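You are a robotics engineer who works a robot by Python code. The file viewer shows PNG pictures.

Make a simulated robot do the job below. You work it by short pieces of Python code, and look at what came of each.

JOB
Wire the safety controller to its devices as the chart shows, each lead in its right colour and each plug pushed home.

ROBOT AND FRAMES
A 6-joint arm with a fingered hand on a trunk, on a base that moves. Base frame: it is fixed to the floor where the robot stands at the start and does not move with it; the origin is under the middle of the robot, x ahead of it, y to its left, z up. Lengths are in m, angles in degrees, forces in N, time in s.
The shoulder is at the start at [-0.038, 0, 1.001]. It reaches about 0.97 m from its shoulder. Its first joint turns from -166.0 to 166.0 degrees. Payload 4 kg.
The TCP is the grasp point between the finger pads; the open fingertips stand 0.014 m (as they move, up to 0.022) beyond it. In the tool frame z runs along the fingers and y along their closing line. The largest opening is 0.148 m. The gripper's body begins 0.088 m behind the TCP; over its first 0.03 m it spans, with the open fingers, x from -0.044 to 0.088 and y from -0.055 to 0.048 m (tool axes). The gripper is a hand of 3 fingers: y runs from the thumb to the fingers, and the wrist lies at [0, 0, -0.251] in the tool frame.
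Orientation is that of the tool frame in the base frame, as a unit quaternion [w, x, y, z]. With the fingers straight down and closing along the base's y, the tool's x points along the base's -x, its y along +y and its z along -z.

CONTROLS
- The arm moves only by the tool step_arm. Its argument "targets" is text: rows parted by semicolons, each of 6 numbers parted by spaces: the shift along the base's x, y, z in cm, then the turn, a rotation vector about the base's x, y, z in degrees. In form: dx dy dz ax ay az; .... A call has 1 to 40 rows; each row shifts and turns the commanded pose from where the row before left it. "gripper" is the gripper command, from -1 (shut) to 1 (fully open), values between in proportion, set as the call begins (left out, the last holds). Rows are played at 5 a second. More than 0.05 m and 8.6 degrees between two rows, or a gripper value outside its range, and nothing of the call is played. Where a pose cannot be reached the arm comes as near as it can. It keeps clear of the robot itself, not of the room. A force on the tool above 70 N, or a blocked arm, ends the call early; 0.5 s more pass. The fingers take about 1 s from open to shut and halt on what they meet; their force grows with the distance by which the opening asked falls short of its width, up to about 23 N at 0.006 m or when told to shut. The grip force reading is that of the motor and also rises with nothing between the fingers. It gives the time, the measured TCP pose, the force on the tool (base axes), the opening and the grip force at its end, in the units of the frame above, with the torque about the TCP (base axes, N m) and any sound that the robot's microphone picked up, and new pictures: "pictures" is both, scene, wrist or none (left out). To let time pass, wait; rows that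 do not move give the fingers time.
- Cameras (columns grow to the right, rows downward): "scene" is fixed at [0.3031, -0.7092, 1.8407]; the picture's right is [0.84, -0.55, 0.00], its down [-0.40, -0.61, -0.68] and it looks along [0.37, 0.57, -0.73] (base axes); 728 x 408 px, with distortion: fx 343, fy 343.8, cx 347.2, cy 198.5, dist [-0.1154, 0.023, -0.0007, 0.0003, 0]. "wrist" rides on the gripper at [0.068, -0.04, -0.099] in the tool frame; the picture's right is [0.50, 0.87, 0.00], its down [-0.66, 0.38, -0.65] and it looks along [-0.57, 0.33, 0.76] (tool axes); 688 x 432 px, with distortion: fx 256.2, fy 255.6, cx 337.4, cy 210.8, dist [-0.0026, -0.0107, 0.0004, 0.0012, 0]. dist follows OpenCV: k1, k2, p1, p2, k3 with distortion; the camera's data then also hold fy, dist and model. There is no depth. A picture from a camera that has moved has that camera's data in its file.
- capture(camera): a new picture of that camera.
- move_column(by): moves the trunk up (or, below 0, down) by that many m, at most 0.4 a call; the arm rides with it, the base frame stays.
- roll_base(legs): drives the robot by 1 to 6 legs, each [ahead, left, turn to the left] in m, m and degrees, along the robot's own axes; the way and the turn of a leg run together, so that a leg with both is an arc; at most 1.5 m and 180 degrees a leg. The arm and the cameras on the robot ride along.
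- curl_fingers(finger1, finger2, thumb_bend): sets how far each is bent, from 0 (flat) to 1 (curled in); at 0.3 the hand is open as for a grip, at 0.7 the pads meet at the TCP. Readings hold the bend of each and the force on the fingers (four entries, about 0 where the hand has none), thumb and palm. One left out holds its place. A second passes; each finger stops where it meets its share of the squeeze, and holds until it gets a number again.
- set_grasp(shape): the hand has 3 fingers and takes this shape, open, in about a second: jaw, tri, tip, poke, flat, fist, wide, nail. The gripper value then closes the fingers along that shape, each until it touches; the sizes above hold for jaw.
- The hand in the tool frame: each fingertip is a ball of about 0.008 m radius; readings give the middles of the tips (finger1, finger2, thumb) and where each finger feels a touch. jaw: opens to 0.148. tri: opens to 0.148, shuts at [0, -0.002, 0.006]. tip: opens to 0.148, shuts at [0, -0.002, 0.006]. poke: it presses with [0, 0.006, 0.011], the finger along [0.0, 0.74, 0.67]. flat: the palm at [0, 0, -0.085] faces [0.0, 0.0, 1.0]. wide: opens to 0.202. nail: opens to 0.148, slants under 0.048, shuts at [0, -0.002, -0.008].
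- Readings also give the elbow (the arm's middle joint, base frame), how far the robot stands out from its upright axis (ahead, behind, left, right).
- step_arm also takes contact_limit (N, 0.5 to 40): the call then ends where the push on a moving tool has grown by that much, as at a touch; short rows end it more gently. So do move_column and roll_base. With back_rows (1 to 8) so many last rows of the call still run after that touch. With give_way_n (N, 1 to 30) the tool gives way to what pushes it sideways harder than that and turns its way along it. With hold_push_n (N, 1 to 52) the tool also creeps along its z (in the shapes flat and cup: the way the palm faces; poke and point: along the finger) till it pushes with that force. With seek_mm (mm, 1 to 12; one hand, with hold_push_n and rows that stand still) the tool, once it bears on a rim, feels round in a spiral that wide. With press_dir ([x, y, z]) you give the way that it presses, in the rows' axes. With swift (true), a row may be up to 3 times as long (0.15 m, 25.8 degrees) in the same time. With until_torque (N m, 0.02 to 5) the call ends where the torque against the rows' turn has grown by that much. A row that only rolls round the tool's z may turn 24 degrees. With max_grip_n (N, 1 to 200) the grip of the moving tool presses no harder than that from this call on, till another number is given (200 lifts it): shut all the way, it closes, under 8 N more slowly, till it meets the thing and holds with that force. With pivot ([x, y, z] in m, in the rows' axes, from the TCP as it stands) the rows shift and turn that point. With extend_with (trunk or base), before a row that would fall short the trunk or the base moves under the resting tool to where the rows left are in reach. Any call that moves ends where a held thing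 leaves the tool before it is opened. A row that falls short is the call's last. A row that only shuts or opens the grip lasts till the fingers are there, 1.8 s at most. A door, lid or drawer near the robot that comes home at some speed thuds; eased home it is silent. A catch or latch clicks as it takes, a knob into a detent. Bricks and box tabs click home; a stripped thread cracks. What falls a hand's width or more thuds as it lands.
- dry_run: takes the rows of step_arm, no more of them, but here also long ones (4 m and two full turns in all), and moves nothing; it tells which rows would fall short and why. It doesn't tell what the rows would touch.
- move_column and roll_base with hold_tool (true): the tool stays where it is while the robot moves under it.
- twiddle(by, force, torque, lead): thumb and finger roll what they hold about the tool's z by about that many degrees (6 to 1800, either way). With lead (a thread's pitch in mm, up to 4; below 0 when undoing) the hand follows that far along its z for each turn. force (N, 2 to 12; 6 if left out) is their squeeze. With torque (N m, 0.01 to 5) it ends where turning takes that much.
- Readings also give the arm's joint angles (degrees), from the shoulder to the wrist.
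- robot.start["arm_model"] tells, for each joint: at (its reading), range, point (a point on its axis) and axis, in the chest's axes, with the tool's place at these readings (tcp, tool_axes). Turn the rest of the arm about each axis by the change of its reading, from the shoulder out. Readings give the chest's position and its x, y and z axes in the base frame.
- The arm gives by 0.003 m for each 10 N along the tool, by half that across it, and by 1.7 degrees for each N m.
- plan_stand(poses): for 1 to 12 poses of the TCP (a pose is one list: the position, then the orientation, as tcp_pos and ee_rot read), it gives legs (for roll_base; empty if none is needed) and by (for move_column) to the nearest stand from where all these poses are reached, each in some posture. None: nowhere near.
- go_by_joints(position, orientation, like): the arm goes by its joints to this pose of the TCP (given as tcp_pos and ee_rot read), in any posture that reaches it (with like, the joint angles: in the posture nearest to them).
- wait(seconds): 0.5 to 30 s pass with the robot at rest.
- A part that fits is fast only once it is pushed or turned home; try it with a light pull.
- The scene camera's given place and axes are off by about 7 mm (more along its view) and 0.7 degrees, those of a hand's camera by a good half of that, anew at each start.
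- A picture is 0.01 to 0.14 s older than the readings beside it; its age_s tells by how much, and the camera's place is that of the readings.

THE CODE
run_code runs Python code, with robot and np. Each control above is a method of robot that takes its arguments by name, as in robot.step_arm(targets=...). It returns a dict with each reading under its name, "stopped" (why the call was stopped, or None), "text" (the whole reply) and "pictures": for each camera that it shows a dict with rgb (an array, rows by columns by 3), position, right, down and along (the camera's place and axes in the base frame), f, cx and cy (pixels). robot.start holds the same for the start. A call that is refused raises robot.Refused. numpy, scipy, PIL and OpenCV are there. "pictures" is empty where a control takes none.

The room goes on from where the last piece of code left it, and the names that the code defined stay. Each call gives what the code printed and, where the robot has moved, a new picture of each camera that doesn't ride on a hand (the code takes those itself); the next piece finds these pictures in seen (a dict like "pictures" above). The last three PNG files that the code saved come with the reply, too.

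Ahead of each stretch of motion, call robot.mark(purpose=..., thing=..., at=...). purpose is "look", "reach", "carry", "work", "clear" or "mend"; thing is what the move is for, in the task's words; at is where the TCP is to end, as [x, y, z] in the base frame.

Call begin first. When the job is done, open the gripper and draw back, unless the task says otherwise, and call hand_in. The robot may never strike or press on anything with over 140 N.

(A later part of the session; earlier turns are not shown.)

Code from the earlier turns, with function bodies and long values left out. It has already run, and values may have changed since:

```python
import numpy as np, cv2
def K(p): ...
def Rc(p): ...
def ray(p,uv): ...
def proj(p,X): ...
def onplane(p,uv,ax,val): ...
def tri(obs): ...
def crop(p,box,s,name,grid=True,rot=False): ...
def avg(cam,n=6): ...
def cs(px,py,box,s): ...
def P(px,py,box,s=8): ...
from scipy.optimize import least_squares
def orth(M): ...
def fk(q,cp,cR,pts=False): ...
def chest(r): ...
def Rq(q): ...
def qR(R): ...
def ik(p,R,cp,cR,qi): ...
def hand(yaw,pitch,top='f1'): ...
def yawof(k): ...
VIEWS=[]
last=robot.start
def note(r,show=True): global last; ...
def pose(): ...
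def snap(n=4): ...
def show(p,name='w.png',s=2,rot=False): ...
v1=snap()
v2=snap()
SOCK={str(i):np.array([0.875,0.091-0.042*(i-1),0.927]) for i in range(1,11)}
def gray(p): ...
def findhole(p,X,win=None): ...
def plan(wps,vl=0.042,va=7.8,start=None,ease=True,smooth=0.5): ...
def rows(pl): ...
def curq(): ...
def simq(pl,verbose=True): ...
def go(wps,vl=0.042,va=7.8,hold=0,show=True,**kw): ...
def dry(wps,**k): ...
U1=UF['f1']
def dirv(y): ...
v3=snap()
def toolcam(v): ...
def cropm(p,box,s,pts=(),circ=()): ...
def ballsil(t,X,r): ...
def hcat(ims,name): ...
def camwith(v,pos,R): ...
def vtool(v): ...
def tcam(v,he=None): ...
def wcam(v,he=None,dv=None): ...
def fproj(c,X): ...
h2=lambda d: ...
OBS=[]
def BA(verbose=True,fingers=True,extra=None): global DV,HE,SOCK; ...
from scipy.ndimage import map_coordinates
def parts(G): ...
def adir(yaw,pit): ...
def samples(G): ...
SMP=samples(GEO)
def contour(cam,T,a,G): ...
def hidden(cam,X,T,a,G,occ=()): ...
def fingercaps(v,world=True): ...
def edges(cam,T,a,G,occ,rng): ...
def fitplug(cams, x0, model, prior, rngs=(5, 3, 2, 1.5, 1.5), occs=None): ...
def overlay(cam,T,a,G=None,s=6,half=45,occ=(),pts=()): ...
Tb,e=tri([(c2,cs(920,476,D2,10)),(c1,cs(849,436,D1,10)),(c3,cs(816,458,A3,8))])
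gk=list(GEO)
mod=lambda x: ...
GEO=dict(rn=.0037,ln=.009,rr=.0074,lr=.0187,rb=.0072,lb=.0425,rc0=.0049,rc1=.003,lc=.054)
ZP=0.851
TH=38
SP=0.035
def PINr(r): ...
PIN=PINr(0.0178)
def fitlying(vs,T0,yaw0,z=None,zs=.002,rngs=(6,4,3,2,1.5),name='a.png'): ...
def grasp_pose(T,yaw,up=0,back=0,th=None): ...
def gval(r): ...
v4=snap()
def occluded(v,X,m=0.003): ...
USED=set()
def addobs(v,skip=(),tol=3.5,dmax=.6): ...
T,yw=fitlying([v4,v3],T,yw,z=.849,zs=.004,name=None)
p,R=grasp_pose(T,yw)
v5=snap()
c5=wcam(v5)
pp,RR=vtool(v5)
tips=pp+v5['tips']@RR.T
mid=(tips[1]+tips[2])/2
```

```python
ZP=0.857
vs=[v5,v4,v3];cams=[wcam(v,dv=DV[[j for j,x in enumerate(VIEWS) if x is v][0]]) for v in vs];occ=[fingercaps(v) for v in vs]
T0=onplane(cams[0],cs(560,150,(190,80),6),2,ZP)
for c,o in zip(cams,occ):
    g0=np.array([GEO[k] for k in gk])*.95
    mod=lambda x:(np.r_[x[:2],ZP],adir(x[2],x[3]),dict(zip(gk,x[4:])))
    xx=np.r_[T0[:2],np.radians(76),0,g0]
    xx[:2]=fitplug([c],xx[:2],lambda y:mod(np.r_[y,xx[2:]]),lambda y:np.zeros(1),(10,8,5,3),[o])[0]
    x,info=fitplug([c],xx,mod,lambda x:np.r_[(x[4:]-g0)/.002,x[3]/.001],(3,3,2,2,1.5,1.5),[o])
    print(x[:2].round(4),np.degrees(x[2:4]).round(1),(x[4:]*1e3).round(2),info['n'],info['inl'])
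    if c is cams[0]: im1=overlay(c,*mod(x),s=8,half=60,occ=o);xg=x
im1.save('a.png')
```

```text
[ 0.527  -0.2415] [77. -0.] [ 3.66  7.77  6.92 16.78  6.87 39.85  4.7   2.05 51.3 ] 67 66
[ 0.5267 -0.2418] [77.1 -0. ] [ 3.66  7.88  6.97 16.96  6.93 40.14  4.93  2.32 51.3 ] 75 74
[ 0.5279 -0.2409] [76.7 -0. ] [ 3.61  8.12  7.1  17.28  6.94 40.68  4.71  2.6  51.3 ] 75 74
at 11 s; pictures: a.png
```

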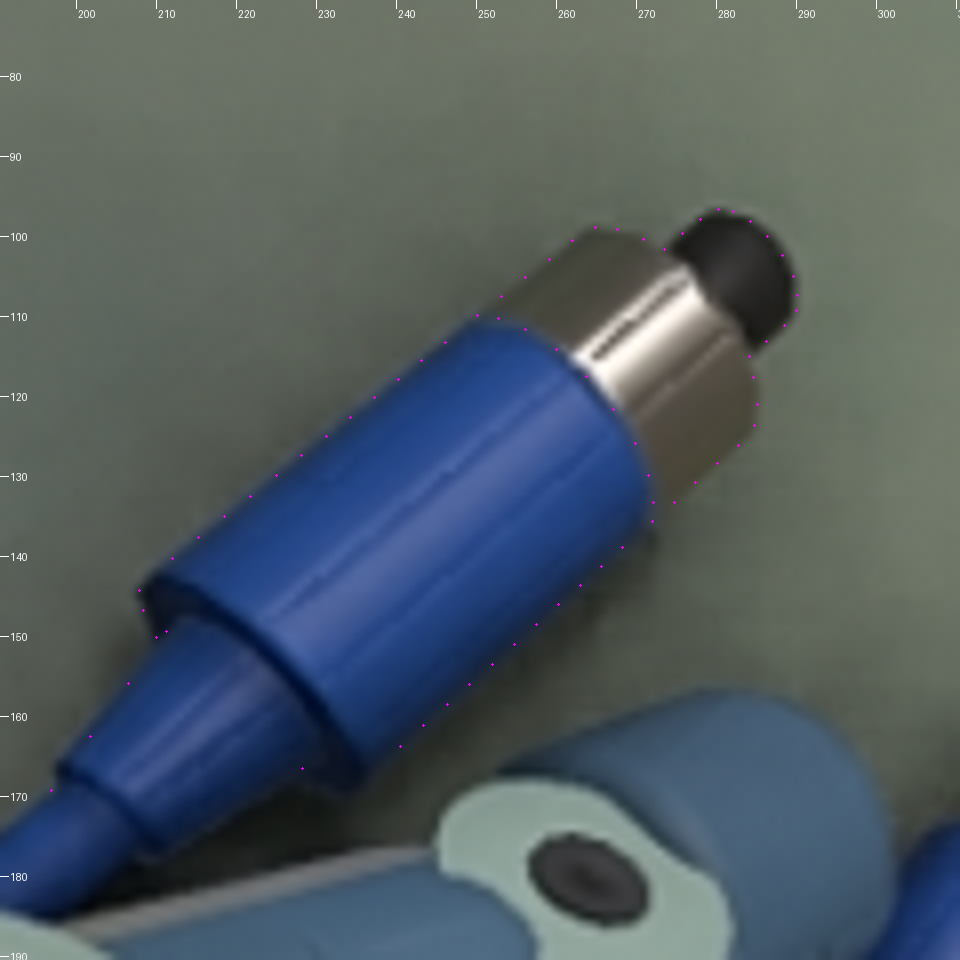

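```python
GEO=dict(rn=.0036,ln=.008,rr=.0069,lr=.017,rb=.0068,lb=.040,rc0=.0047,rc1=.0031,lc=.050);SP=0.033
T,yw=fitlying([v5],[0.5668,-0.2438],79,zs=.0002,name='a.png',rngs=(4,3,2,1.5))
p,R=grasp_pose(T,79);p[2]=0.872
print(p)
p0,R0=pose()
go([((p0+p)/2+[0,0,.003],R),(p+[0,0,.002],R)],vl=.006)
r=go([(p+[0,0,-.004],R)],vl=.002,contact_limit=6)
v6=snap();show(v6,'b.png')
pp,RR=vtool(v6);tips=pp+v6['tips']@RR.T;print('tips world',tips.round(4))
T,yw=fitlying([v6],T,yw,zs=.0002,name='a.png',rngs=(4,3,2,1.5))
d=T-(tips[1]+tips[2])/2;print('along',(d@dirv(yw)).round(4),'left',(d@dirv(yw+90)).round(4))
```

```text
plug tip [ 0.5672 -0.2431  0.857 ] yaw 80.1 pit -1.9 56 56 [0.17 0.19 0.19]
[ 0.56106201 -0.27454587  0.872     ]
stop: None | t 11.2 tcp [0.5616, -0.2726, 0.8726] F [1.0, 0.1, 1.8] T [-0.02, 0.03, -0.01] bend [0.62, 0.62, 0.61] ff [0.0, 0.0, 0.0, 0.0, 1.8, 0.0] q [34.6, 11.2, 0.0, 105.9, 53.5, 85.5, -76.5]
    ['touch: [-, -, [-0.0047, -0.0266, 0.0151]]', "joints allow a turn about the tool's z of: [240.0, -90.0]"]
    err mm [ 0.5  1.9 -1.4] deg [-0.15  0.08  0.39]
stop: None | t 12.5 tcp [0.5607, -0.2753, 0.8716] F [-1.0, 1.3, 6.6] T [0.08, 0.07, -0.05] bend [0.62, 0.62, 0.62] ff [0.0, 0.8, 0.1, 0.0, 5.7, 0.0] q [34.9, 11.5, 0.0, 105.9, 53.5, 85.7, -76.3]
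    ['touch: [-, [-0.0288, 0.0112, 0.0121], [-0.0048, -0.0241, 0.0137]]', "joints allow a turn about the tool's z of: [250.0, -90.0]"]
    err mm [-0.4 -0.8  3.6] deg [ 0.24  0.6  -0.21]
tips world [[ 0.5628 -0.2567  0.8855]
 [ 0.5785 -0.2813  0.8582]
 [ 0.5392 -0.2728  0.8589]]
plug tip [ 0.5649 -0.2429  0.8569] yaw 79.9 pit -2.0 67 67 [0.17 0.19 0.19]
along 0.0346 left 0.0
at 13 s; pictures: scene, b.png, a.png
```

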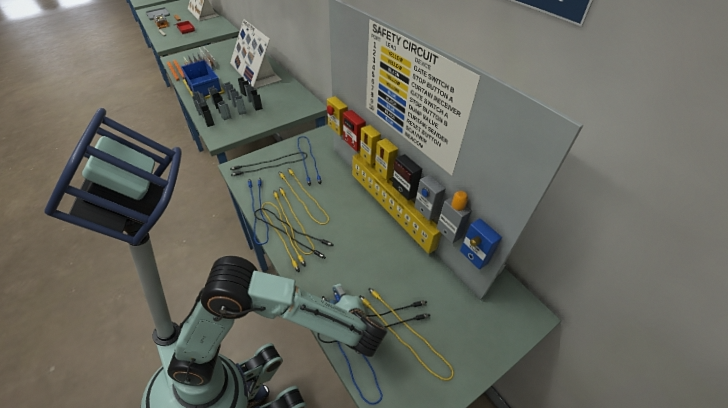

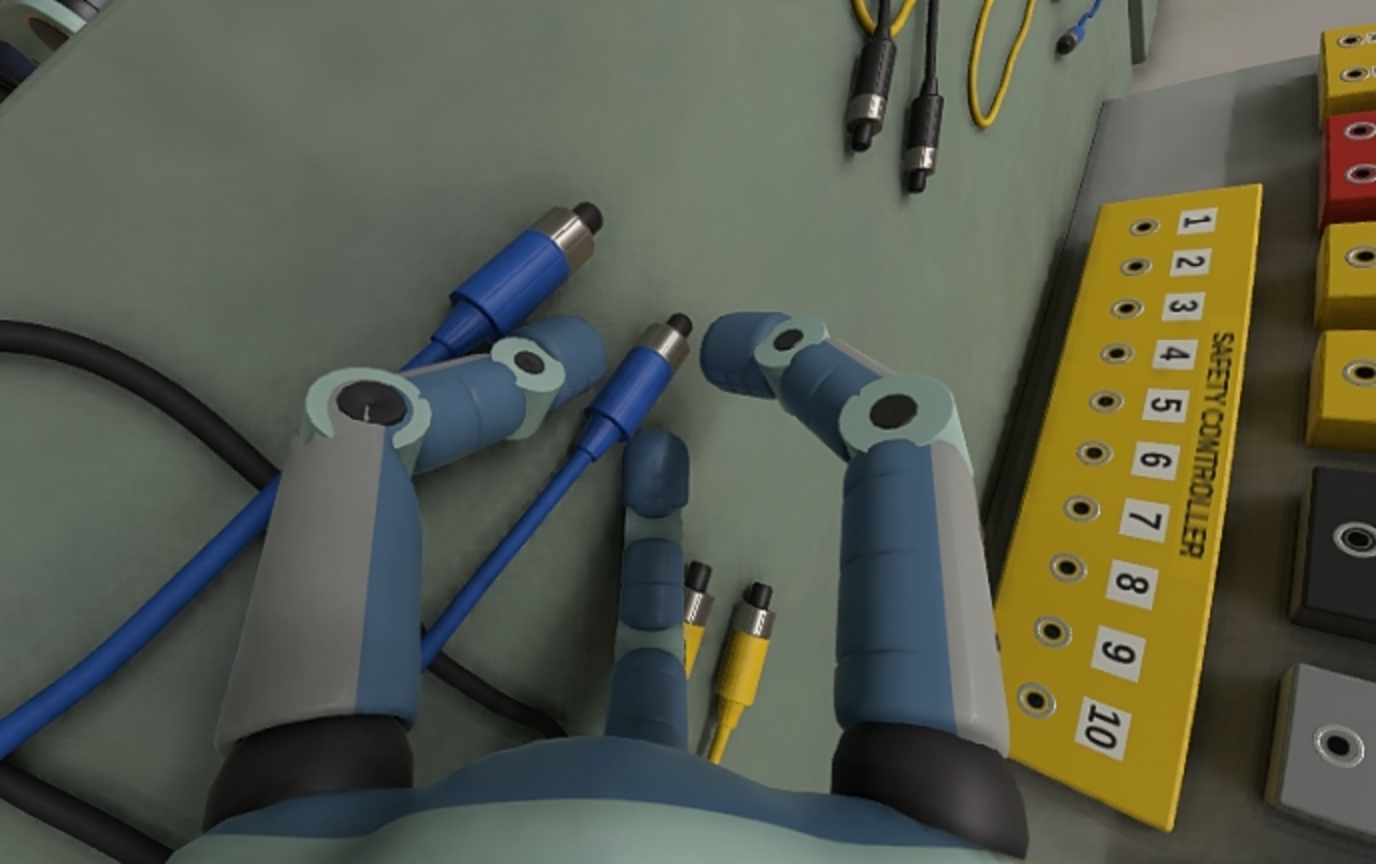

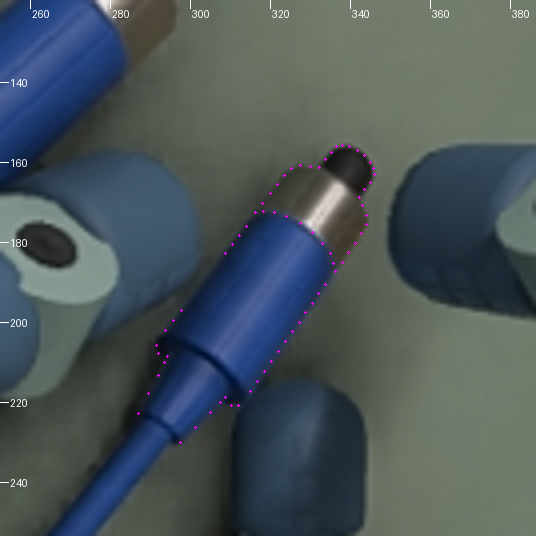

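```python
r=note(robot.curl_fingers(finger1=0.655,finger2=0.74,thumb_bend=0.74))
print(r['fingertips'],r['opening'],r['grip_force'])
v7=snap();show(v7,'b.png')
crop(v7,(240,120,400,280),7,'a.png')
```

```text
stop: None | t 13.8 tcp [0.5605, -0.2748, 0.8686] F [-0.2, -0.2, 1.2] T [0.03, -0.01, 0.0] bend [0.65, 0.64, 0.7] ff [0.0, 5.7, 0.1, 0.0, 5.2, 0.0] q [34.9, 11.6, 0.0, 106.2, 53.5, 85.3, -76.6]
    ['mean force: [-0.37, 0.08, 2.17]', 'touch: [-, [-0.0138, 0.0071, 0.0089], [-0.0039, -0.0049, 0.0089]]']
[[0.0149, 0.0088, 0.0058], [-0.0155, 0.0111, 0.0065], [-0.0004, -0.0101, 0.0099]] 0.0095 5.6
at 14 s; pictures: scene, b.png, a.png
```

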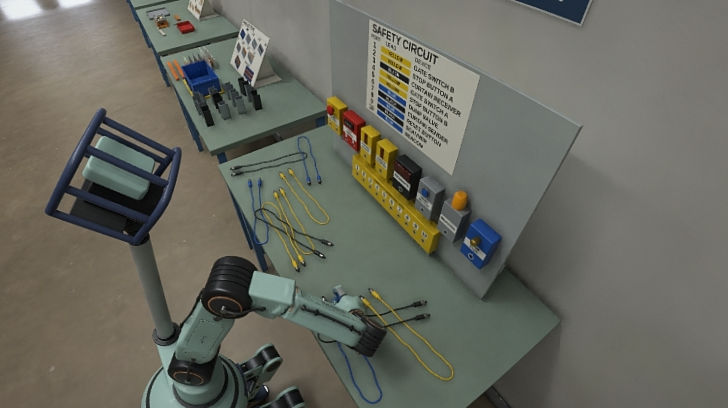

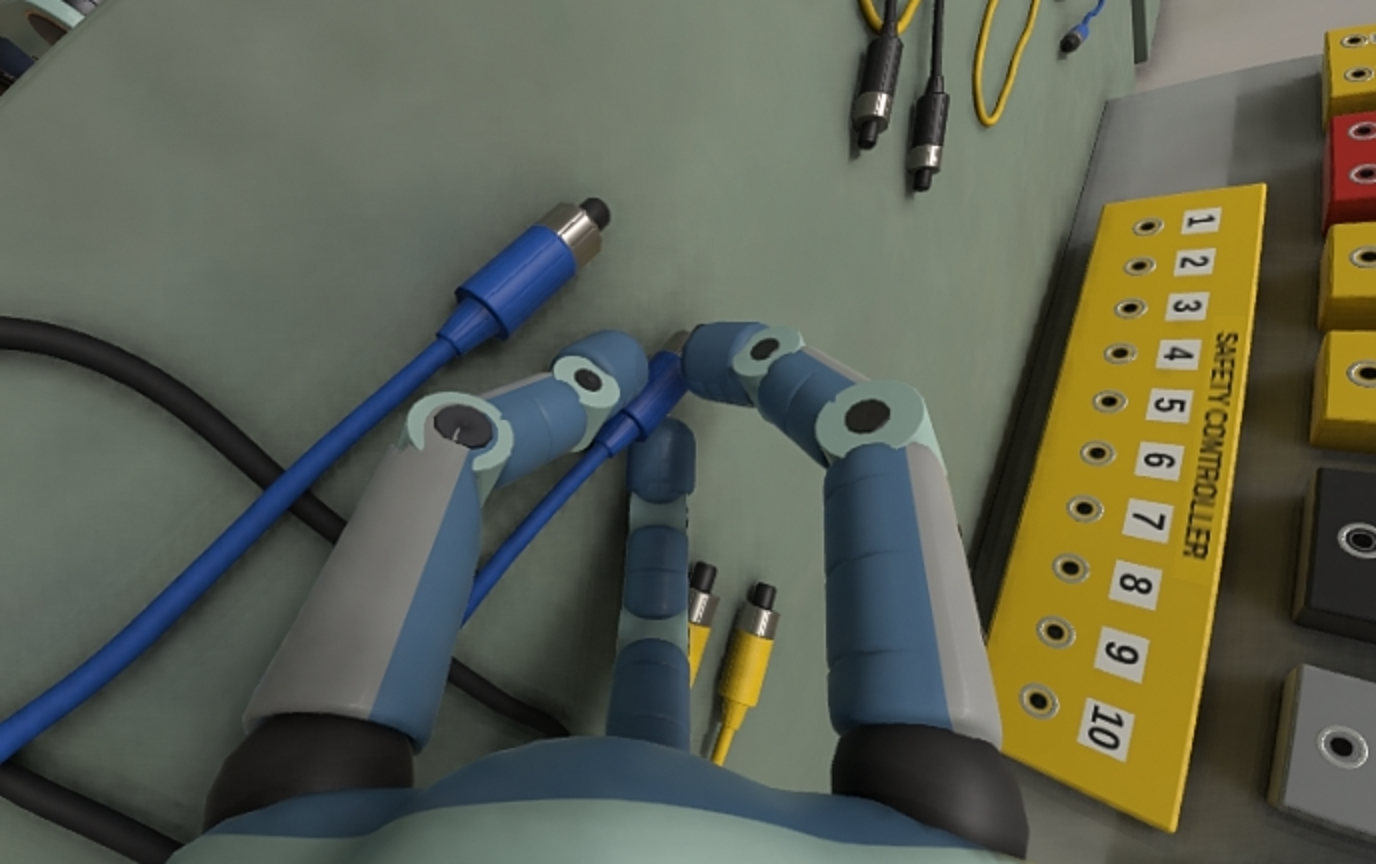

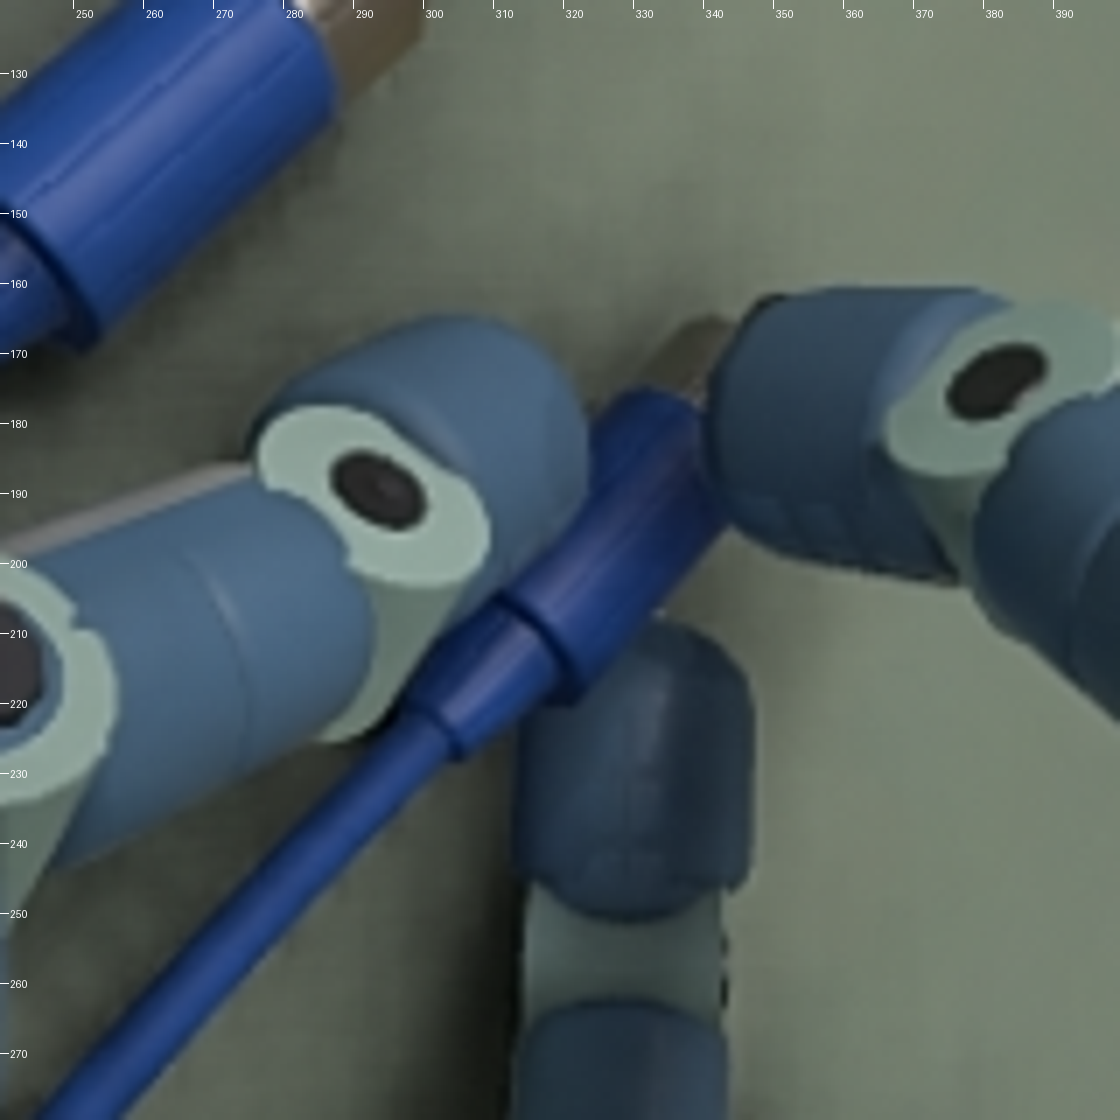

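```python
robot.mark(purpose='carry',thing='blue lead, first plug, to controller port 10',at=[0.86,-0.276,0.92])
p,R=pose()
r=go([(p+[0,0,.012],R),(p+[.012,0,.055],R)],vl=.012)
print(r['fingertips'],r['opening'],r['grip_force'])
v8=snap();show(v8,'b.png')
crop(v8,(240,120,400,280),7,'a.png')
```

```text
stop: None | t 15.3 tcp [0.5708, -0.2751, 0.9238] F [-0.3, -1.0, 0.0] T [-0.01, 0.0, 0.01] bend [0.65, 0.63, 0.7] ff [0.1, 4.6, 0.0, 0.1, 4.6, 0.1] q [34.9, 8.8, 0.0, 100.1, 53.2, 90.6, -69.6]
    ['touch: [-, [-0.013, 0.0071, 0.0087], [-0.0046, -0.0042, 0.0098]]', "joints allow a turn about the tool's z of: [240.0, -100.0]"]
    err mm [-1.7 -0.3  0.2] deg [-0.05  0.29  0.13]
[[0.0149, 0.0088, 0.0058], [-0.0161, 0.0107, 0.0081], [-0.0003, -0.0089, 0.0096]] 0.0086 4.3
at 16 s; pictures: scene, b.png, a.png
```

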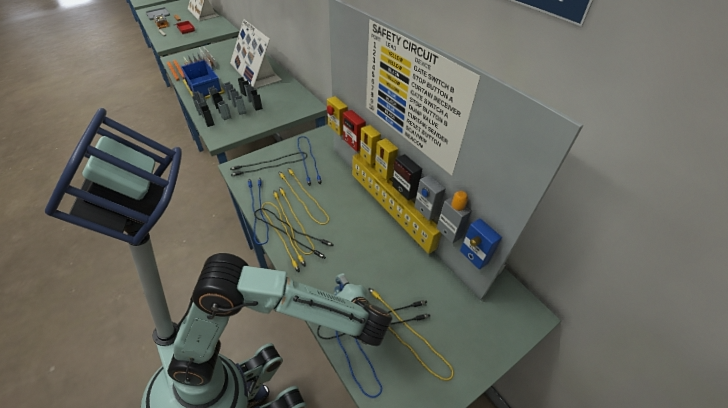

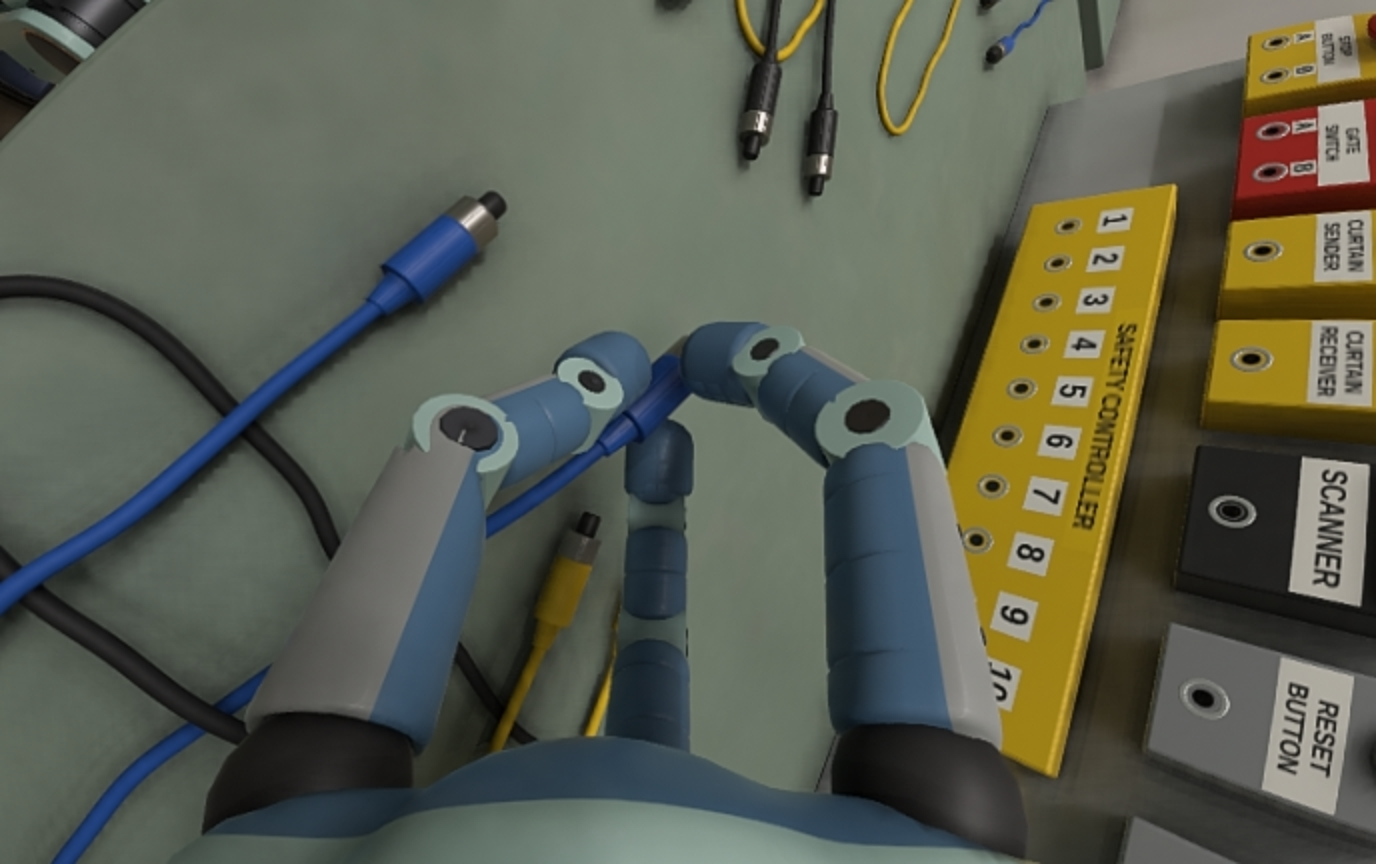

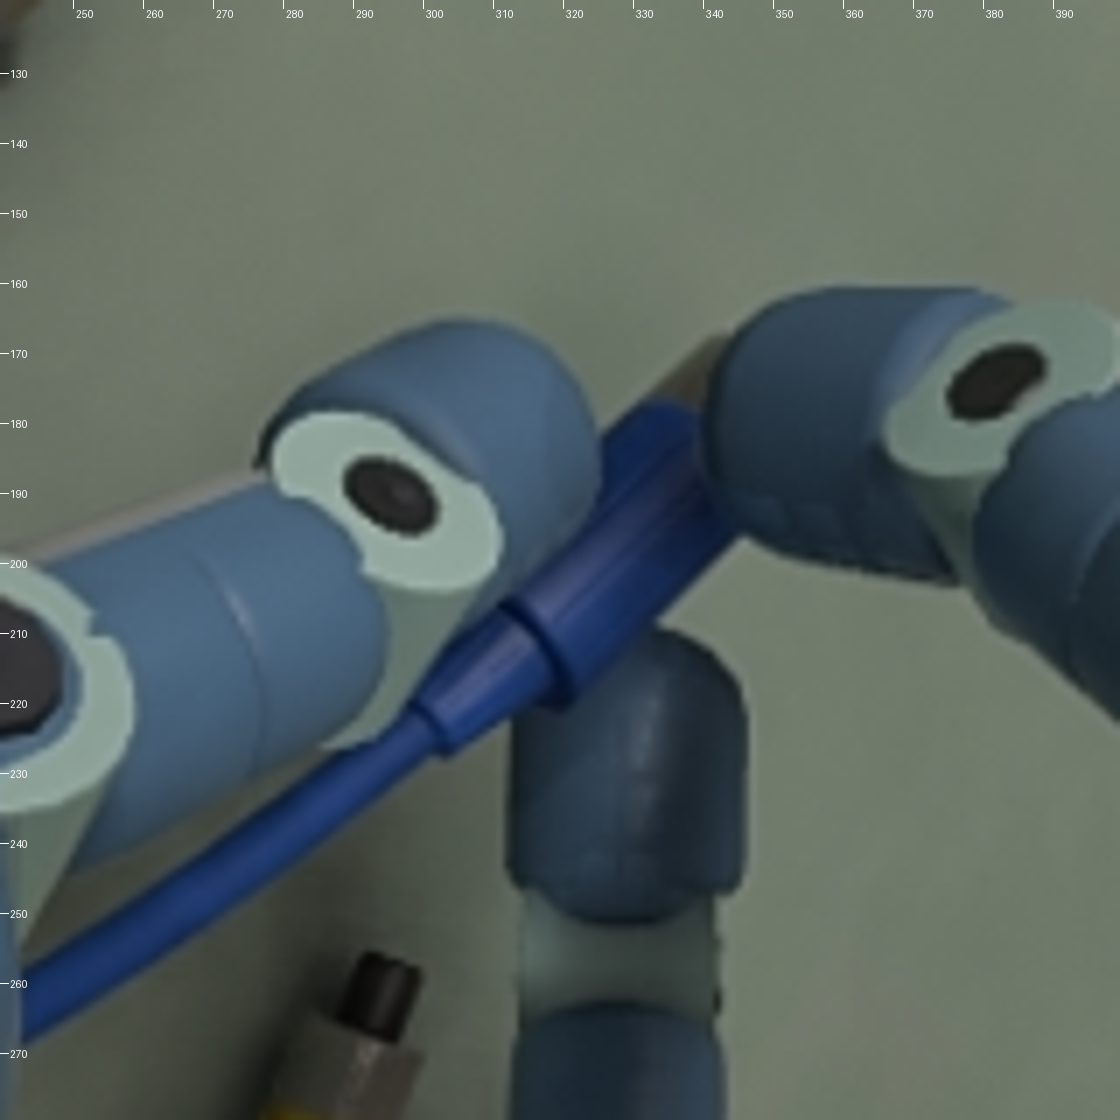

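```python
LF=np.array([.5,-.866025,0]);ZT=np.array([0,0,1.])
def adirh(tilt,side):
    # tilt: from tool z toward finger 1; side: toward the thumb's side (left)
    return np.cos(side)*(np.cos(tilt)*ZT+np.sin(tilt)*U1)+np.sin(side)*LF
def fithand(v,P0,tilt0,side0,s0=.033,ps=.002,as_=.2,rngs=(8,6,4,3,2,1.5,1.5),name='a.png',pr=True):
    c=tcam(v);o=fingercaps(v,False)
    def mod(x):
        a=adirh(x[3],x[4]);return x[:3],a,GEO
    a0=adirh(np.radians(tilt0),np.radians(side0))
    def prior(x):
        T,a,_=mod(x);d=P0-T;d=d-a*(d@a);return np.r_[d/ps,(x[3]-np.radians(tilt0))/as_,(x[4]-np.radians(side0))/as_]
    x,info=fitplug([c],np.r_[P0+a0*s0,np.radians([tilt0,side0])],mod,prior,rngs,[o])
    T,a,_=mod(x);d=P0-T
    if pr: print('tip tool',T.round(4),'tilt %.1f side %.1f'%tuple(np.degrees(x[3:])),'s %.4f'%(-d@a),'off',((d-a*(d@a))*1e3).round(1),info['n'],info['inl'],(info['sd'][:3]*1e3).round(1),np.degrees(info['sd'][3:]).round(1))
    im=overlay(c,T,a,s=6,half=55,occ=o)
    if name: im.save(name)
    return T,a,im
ims=[]
for v,P0 in[(v7,np.array([-.0088,.001,.0089])),(v8,np.array([-.0088,.0014,.0092]))]:
    T_,a_,im=fithand(v,P0,38,-8,s0=.03,name=None);ims.append(im)
hcat(ims,'a.png')
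```

```text
tip tool [0.0079 0.0131 0.0346] tilt 39.4 side -4.0 s 0.0330 off [ 0.2  0.4 -0.3] 15 15 [1.1 0.5 1.5] [2.6 1.6]
tip tool [-0.003   0.0135  0.0323] tilt 27.2 side -17.0 s 0.0267 off [ 0.4  0.5 -0.4] 5 5 [1.6 0.9 2.1] [4.1 2.4]
at 16 s; pictures: a.png
```

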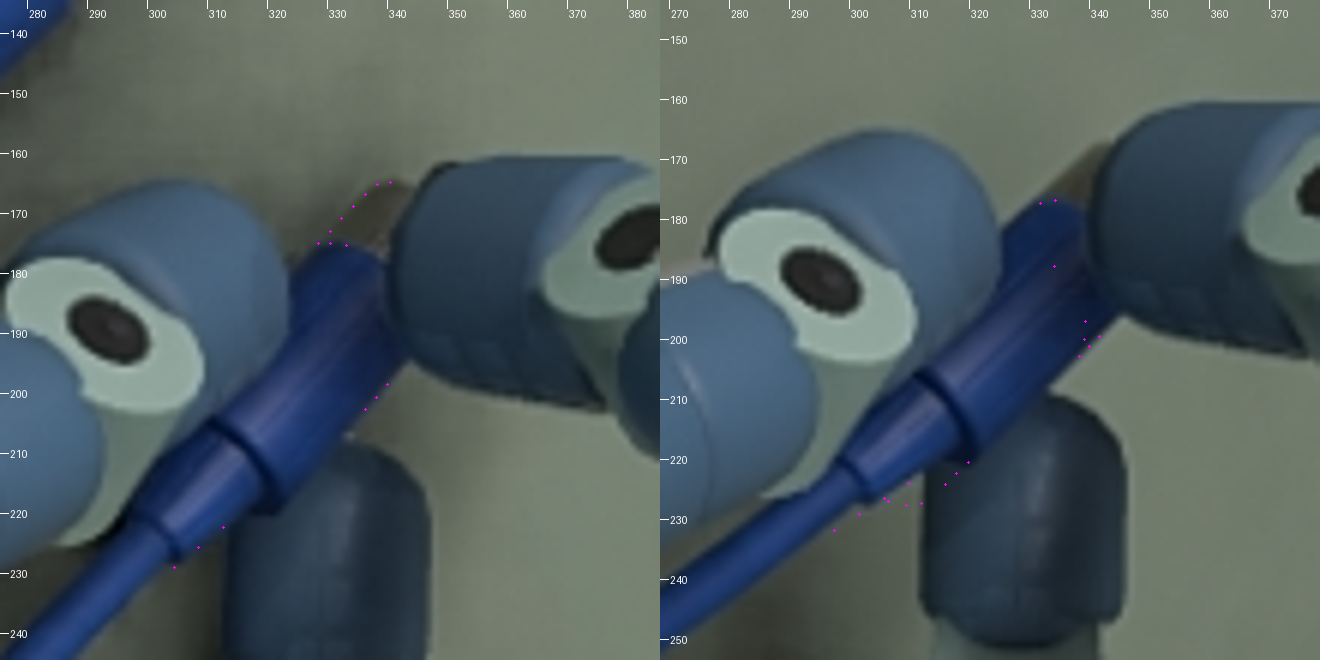

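```python
r=note(robot.curl_fingers(finger1=0.76))
print(r['fingertips'],r['opening'],r['grip_force'])
v9=snap()
crop(v9,(240,120,400,280),7,'a.png')
```

```text
stop: None | t 17.8 tcp [0.5709, -0.2752, 0.9235] F [-0.5, -0.1, 0.4] T [0.0, -0.01, 0.03] bend [0.73, 0.62, 0.7] ff [0.0, 4.7, 0.0, 0.0, 7.4, 0.0] q [35.0, 8.9, 0.0, 100.2, 53.3, 90.6, -69.6]
    ['mean force: [0.0, -0.42, -0.27]', 'touch: [-, [-0.0145, 0.0066, 0.0098], [-0.0007, -0.0031, 0.0091]]']
[[0.0043, 0.0028, 0.0012], [-0.0178, 0.012, 0.0075], [0.0001, -0.0078, 0.0098]] 0.0001 6.6
at 19 s; pictures: scene, a.png
```

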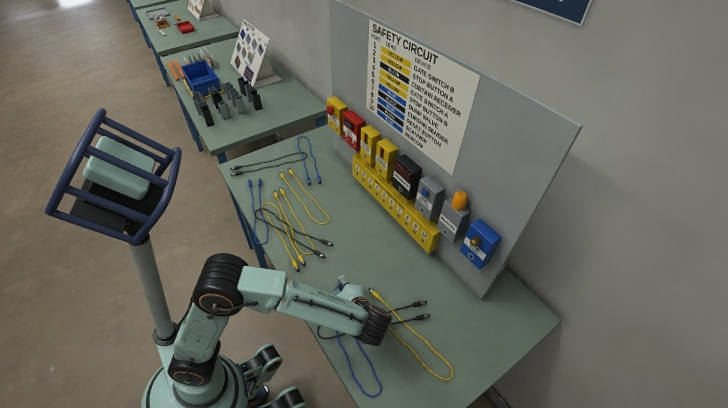

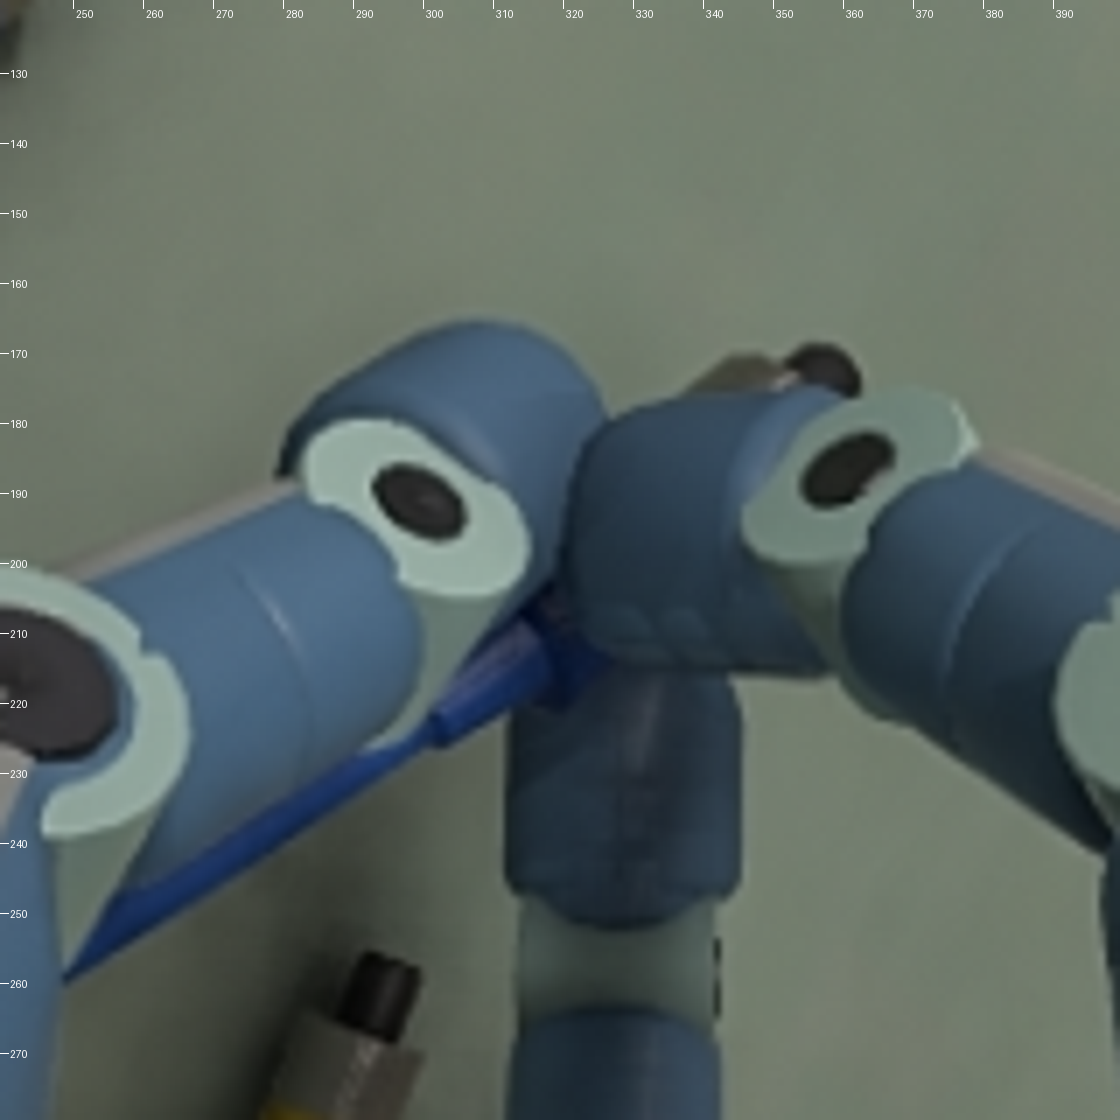

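```python
r=note(robot.step_arm(targets='0 0 0 0 0 0;0 0 0 0 0 0;0 0 0 0 0 0',gripper=-1))
print(r['fingertips'],r['opening'],r['grip_force'])
v10=snap();show(v10,'b.png')
crop(v10,(240,120,400,280),7,'a.png')
```

```text
stop: None | t 21.1 tcp [0.5709, -0.2752, 0.9235] F [0.2, 0.0, -0.9] T [0.04, 0.0, 0.04] bend [0.72, 0.64, 0.7] ff [0.0, 17.0, 0.1, 0.0, 24.9, 0.0] q [35.0, 8.9, 0.0, 100.2, 53.3, 90.6, -69.6]
    ['mean force: [-0.3, -0.03, 0.07]', 'touch: [-, [-0.0119, 0.0091, 0.0077], [-0.0027, -0.0022, 0.0074]]', "joints allow a turn about the tool's z of: [240.0, -100.0]"]
[[0.0033, 0.0046, 0.0024], [-0.0157, 0.0136, 0.0065], [0.0002, -0.005, 0.0076]] 0.0001 16.4
at 22 s; pictures: scene, b.png, a.png
```

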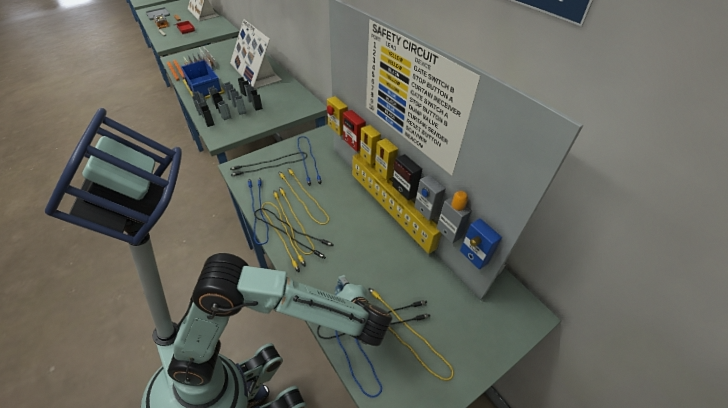

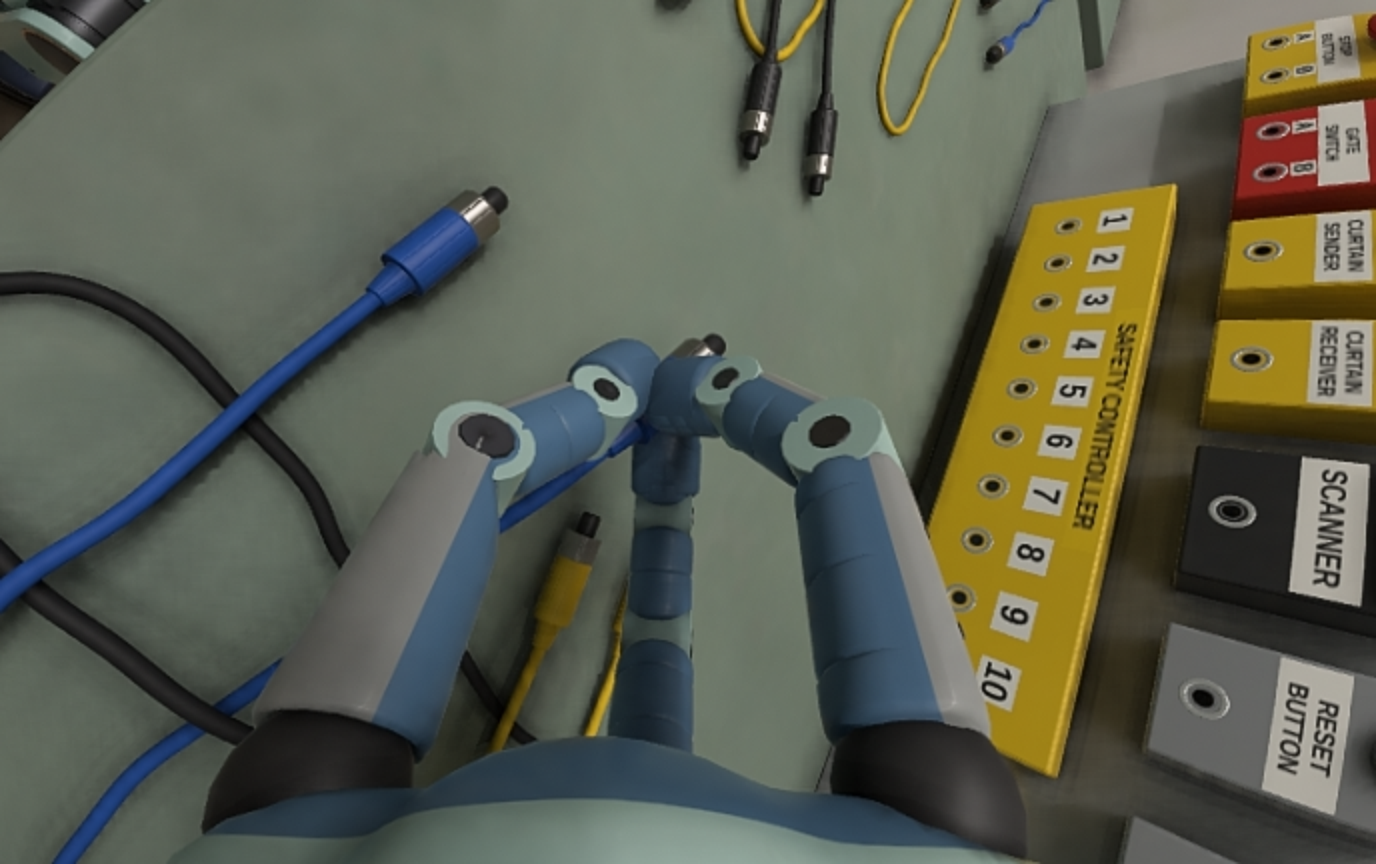

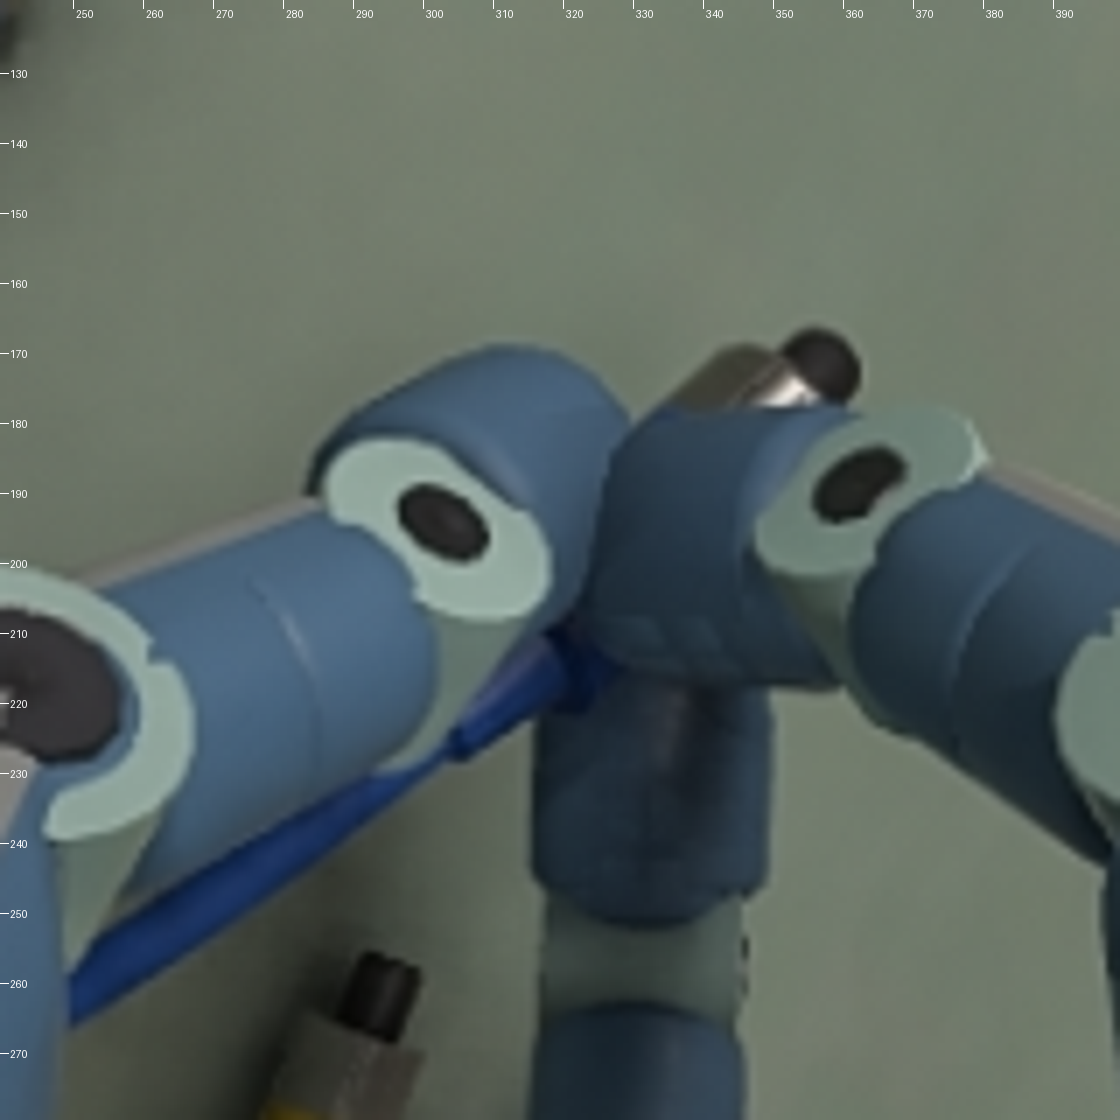

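```python
import re
def touches(r):
    m=re.search(r'touch: (.*)',r['text'])
    return eval(m.group(1).replace('-,','None,').replace('-]','None]')) if m else None
def fingermask(v):
    a=cv2.GaussianBlur(v['rgb'].astype(np.float32),(0,0),.6);r,g,b=a[...,0],a[...,1],a[...,2]
    t=(g-r)/np.maximum(b-r,1)
    pad=(b>r*1.25+3)&(b<r*2.3+4)&(t>.38)&(b>g)
    mint=(g>r+8)&(g>=b)&(b>r+2)
    return pad,mint
pad,mint=fingermask(v10)
o=v10['rgb'].copy();o[pad]=(255,0,0);o[mint]=(0,255,0)
hcat([crop(dict(rgb=o),(280,140,390,250),6,'t.jpg'),crop(dict(rgb=(255*(v10['rgb']/255.)**.55).astype(np.uint8)),(280,140,390,250),6,'t.jpg')],'a.png')
for u in[(340,195),(315,185),(330,240),(312,217),(322,215),(290,236),(343,174),(357,171),(360,180),(305,210),(340,150),(320,195)]: print(u,v10['rgb'][u[1],u[0]])
```

```text
(340, 195) [41 59 74]
(315, 185) [ 72  97 121]
(330, 240) [27 38 48]
(312, 217) [ 55  68 104]
(322, 215) [ 6 19 42]
(290, 236) [24 45 85]
(343, 174) [61 61 52]
(357, 171) [49 48 47]
(360, 180) [ 77  98 104]
(305, 210) [ 96 115 108]
(340, 150) [116 125 110]
(320, 195) [ 59  81 102]
at 22 s; pictures: a.png
```

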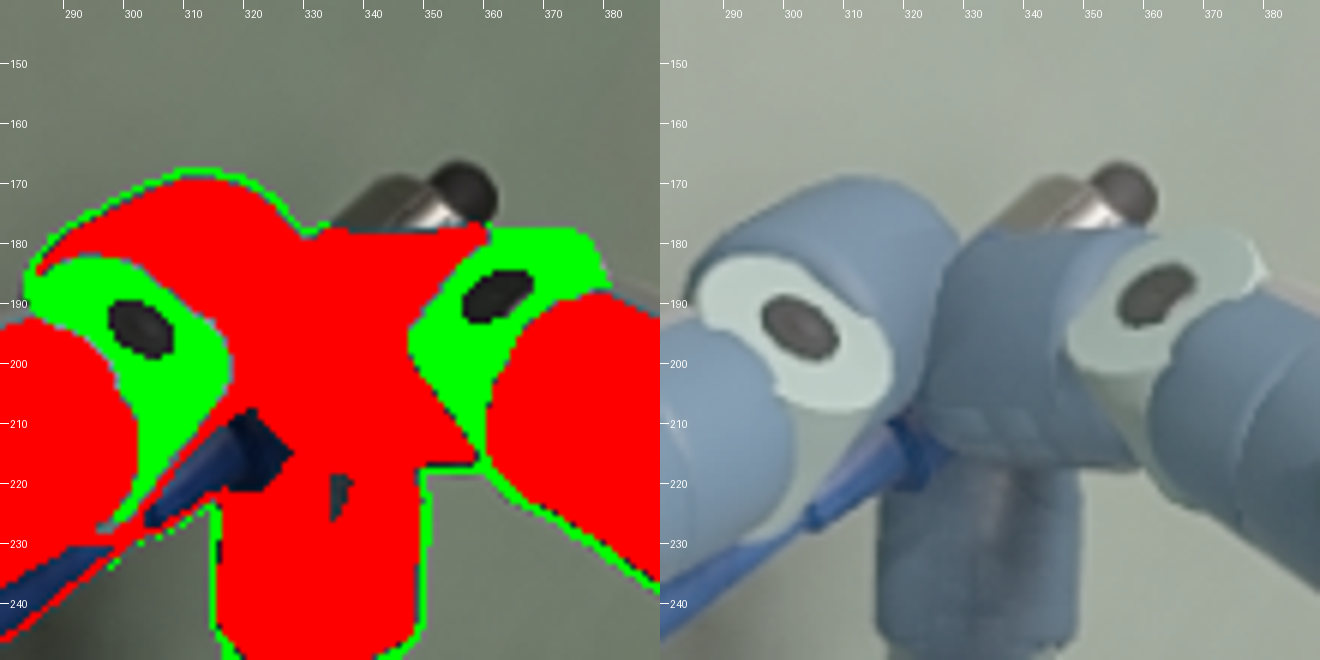

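```python
def getmask(v):
    if 'mask' not in v:
        pad,mint=fingermask(v);m=(pad|mint).astype(np.uint8)
        v['mask']=cv2.morphologyEx(m,cv2.MORPH_OPEN,np.ones((4,4),np.uint8)).astype(np.float32)
    return v['mask']
_hidden0=hidden
def hidden(cam,X,T,a,G,occ=()):
    h=_hidden0(cam,X,T,a,G,occ)
    if 'mask' in cam:
        s=(T-X)@a;kd=np.array([q[1] for q in SMP])
        ctr=T-np.outer(s+np.where(kd==3,-.003,np.where(kd>=2,.003,0)),a)
        uv=fproj(cam,X);d=fproj(cam,ctr)-uv;d/=np.linalg.norm(d,axis=1)[:,None]
        for k in(1.8,3.):
            Q=uv+d*k;h|=map_coordinates(cam['mask'],[Q[:,1],Q[:,0]],order=1,mode='nearest')>.4
    return h
def thin(caps,dr=.004): return [(a,b,r-dr) for a,b,r in caps]
def fithand(v,P0,tilt0,side0,s0=.033,ps=.0012,as_=.15,rngs=(4,3,2,1.5,1.5),name='a.png',pr=True,uvtip=None,extra=None):
    c=tcam(v);c['mask']=getmask(v);o=thin(fingercaps(v,False),.006)
    def mod(x):
        a=adirh(x[3],x[4]);return x[:3],a,GEO
    def prior(x):
        T,a,_=mod(x);d=P0-T;d=d-a*(d@a);out=np.r_[d/ps,(x[3]-np.radians(tilt0))/as_,(x[4]-np.radians(side0))/as_]
        return out if extra is None else np.r_[out,extra(T,a)]
    x0=np.r_[P0+adirh(*np.radians([tilt0,side0]))*s0,np.radians([tilt0,side0])]
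    if uvtip is not None:
        x0=least_squares(lambda x:np.r_[prior(x),(fproj(c,x[:3])[0]-uvtip)/.5,((x[:3]-P0)@adirh(x[3],x[4])-s0)/.003],x0,x_scale='jac').x
    x,info=fitplug([c],x0,mod,prior,rngs,[o])
    T,a,_=mod(x);d=P0-T
    if pr: print('tip tool',T.round(4),'uv',fproj(c,T)[0].round(1),'tilt %.1f side %.1f'%tuple(np.degrees(x[3:])),'s %.4f'%(-d@a),'off',((d-a*(d@a))*1e3).round(1),info['n'],info['inl'],(info['sd'][:3]*1e3).round(1),np.degrees(info['sd'][3:]).round(1))
    c=dict(c);c['rgb']=(255*(v['rgb']/255.)**.7).astype(np.uint8)
    im=overlay(c,T,a,s=7,half=45,occ=o)
    if name: im.save(name)
    return T,a,im
ims=[]
for v,P0,uv in[(v7,np.array([-.0088,.001,.0089]),(351,168)),(v10,np.array([-.0073,.0035,.0075]),(356.5,172))]:
    T_,a_,im=fithand(v,P0,38,-5,s0=.032,name=None,uvtip=uv);ims.append(im)
hcat(ims,'a.png')
```

```text
tip tool [0.0072 0.0132 0.0352] uv [352.9 166.4] tilt 37.3 side -5.4 s 0.0331 off [-0.2  0.5 -0.1] 32 32 [0.7 0.3 0.7] [1.7 1. ]
tip tool [0.0058 0.0175 0.0348] uv [357.5 171.6] tilt 36.4 side -10.9 s 0.0333 off [ 0.6  1.2 -1. ] 25 23 [0.4 0.3 0.9] [1.2 0.7]
at 22 s; pictures: a.png
```

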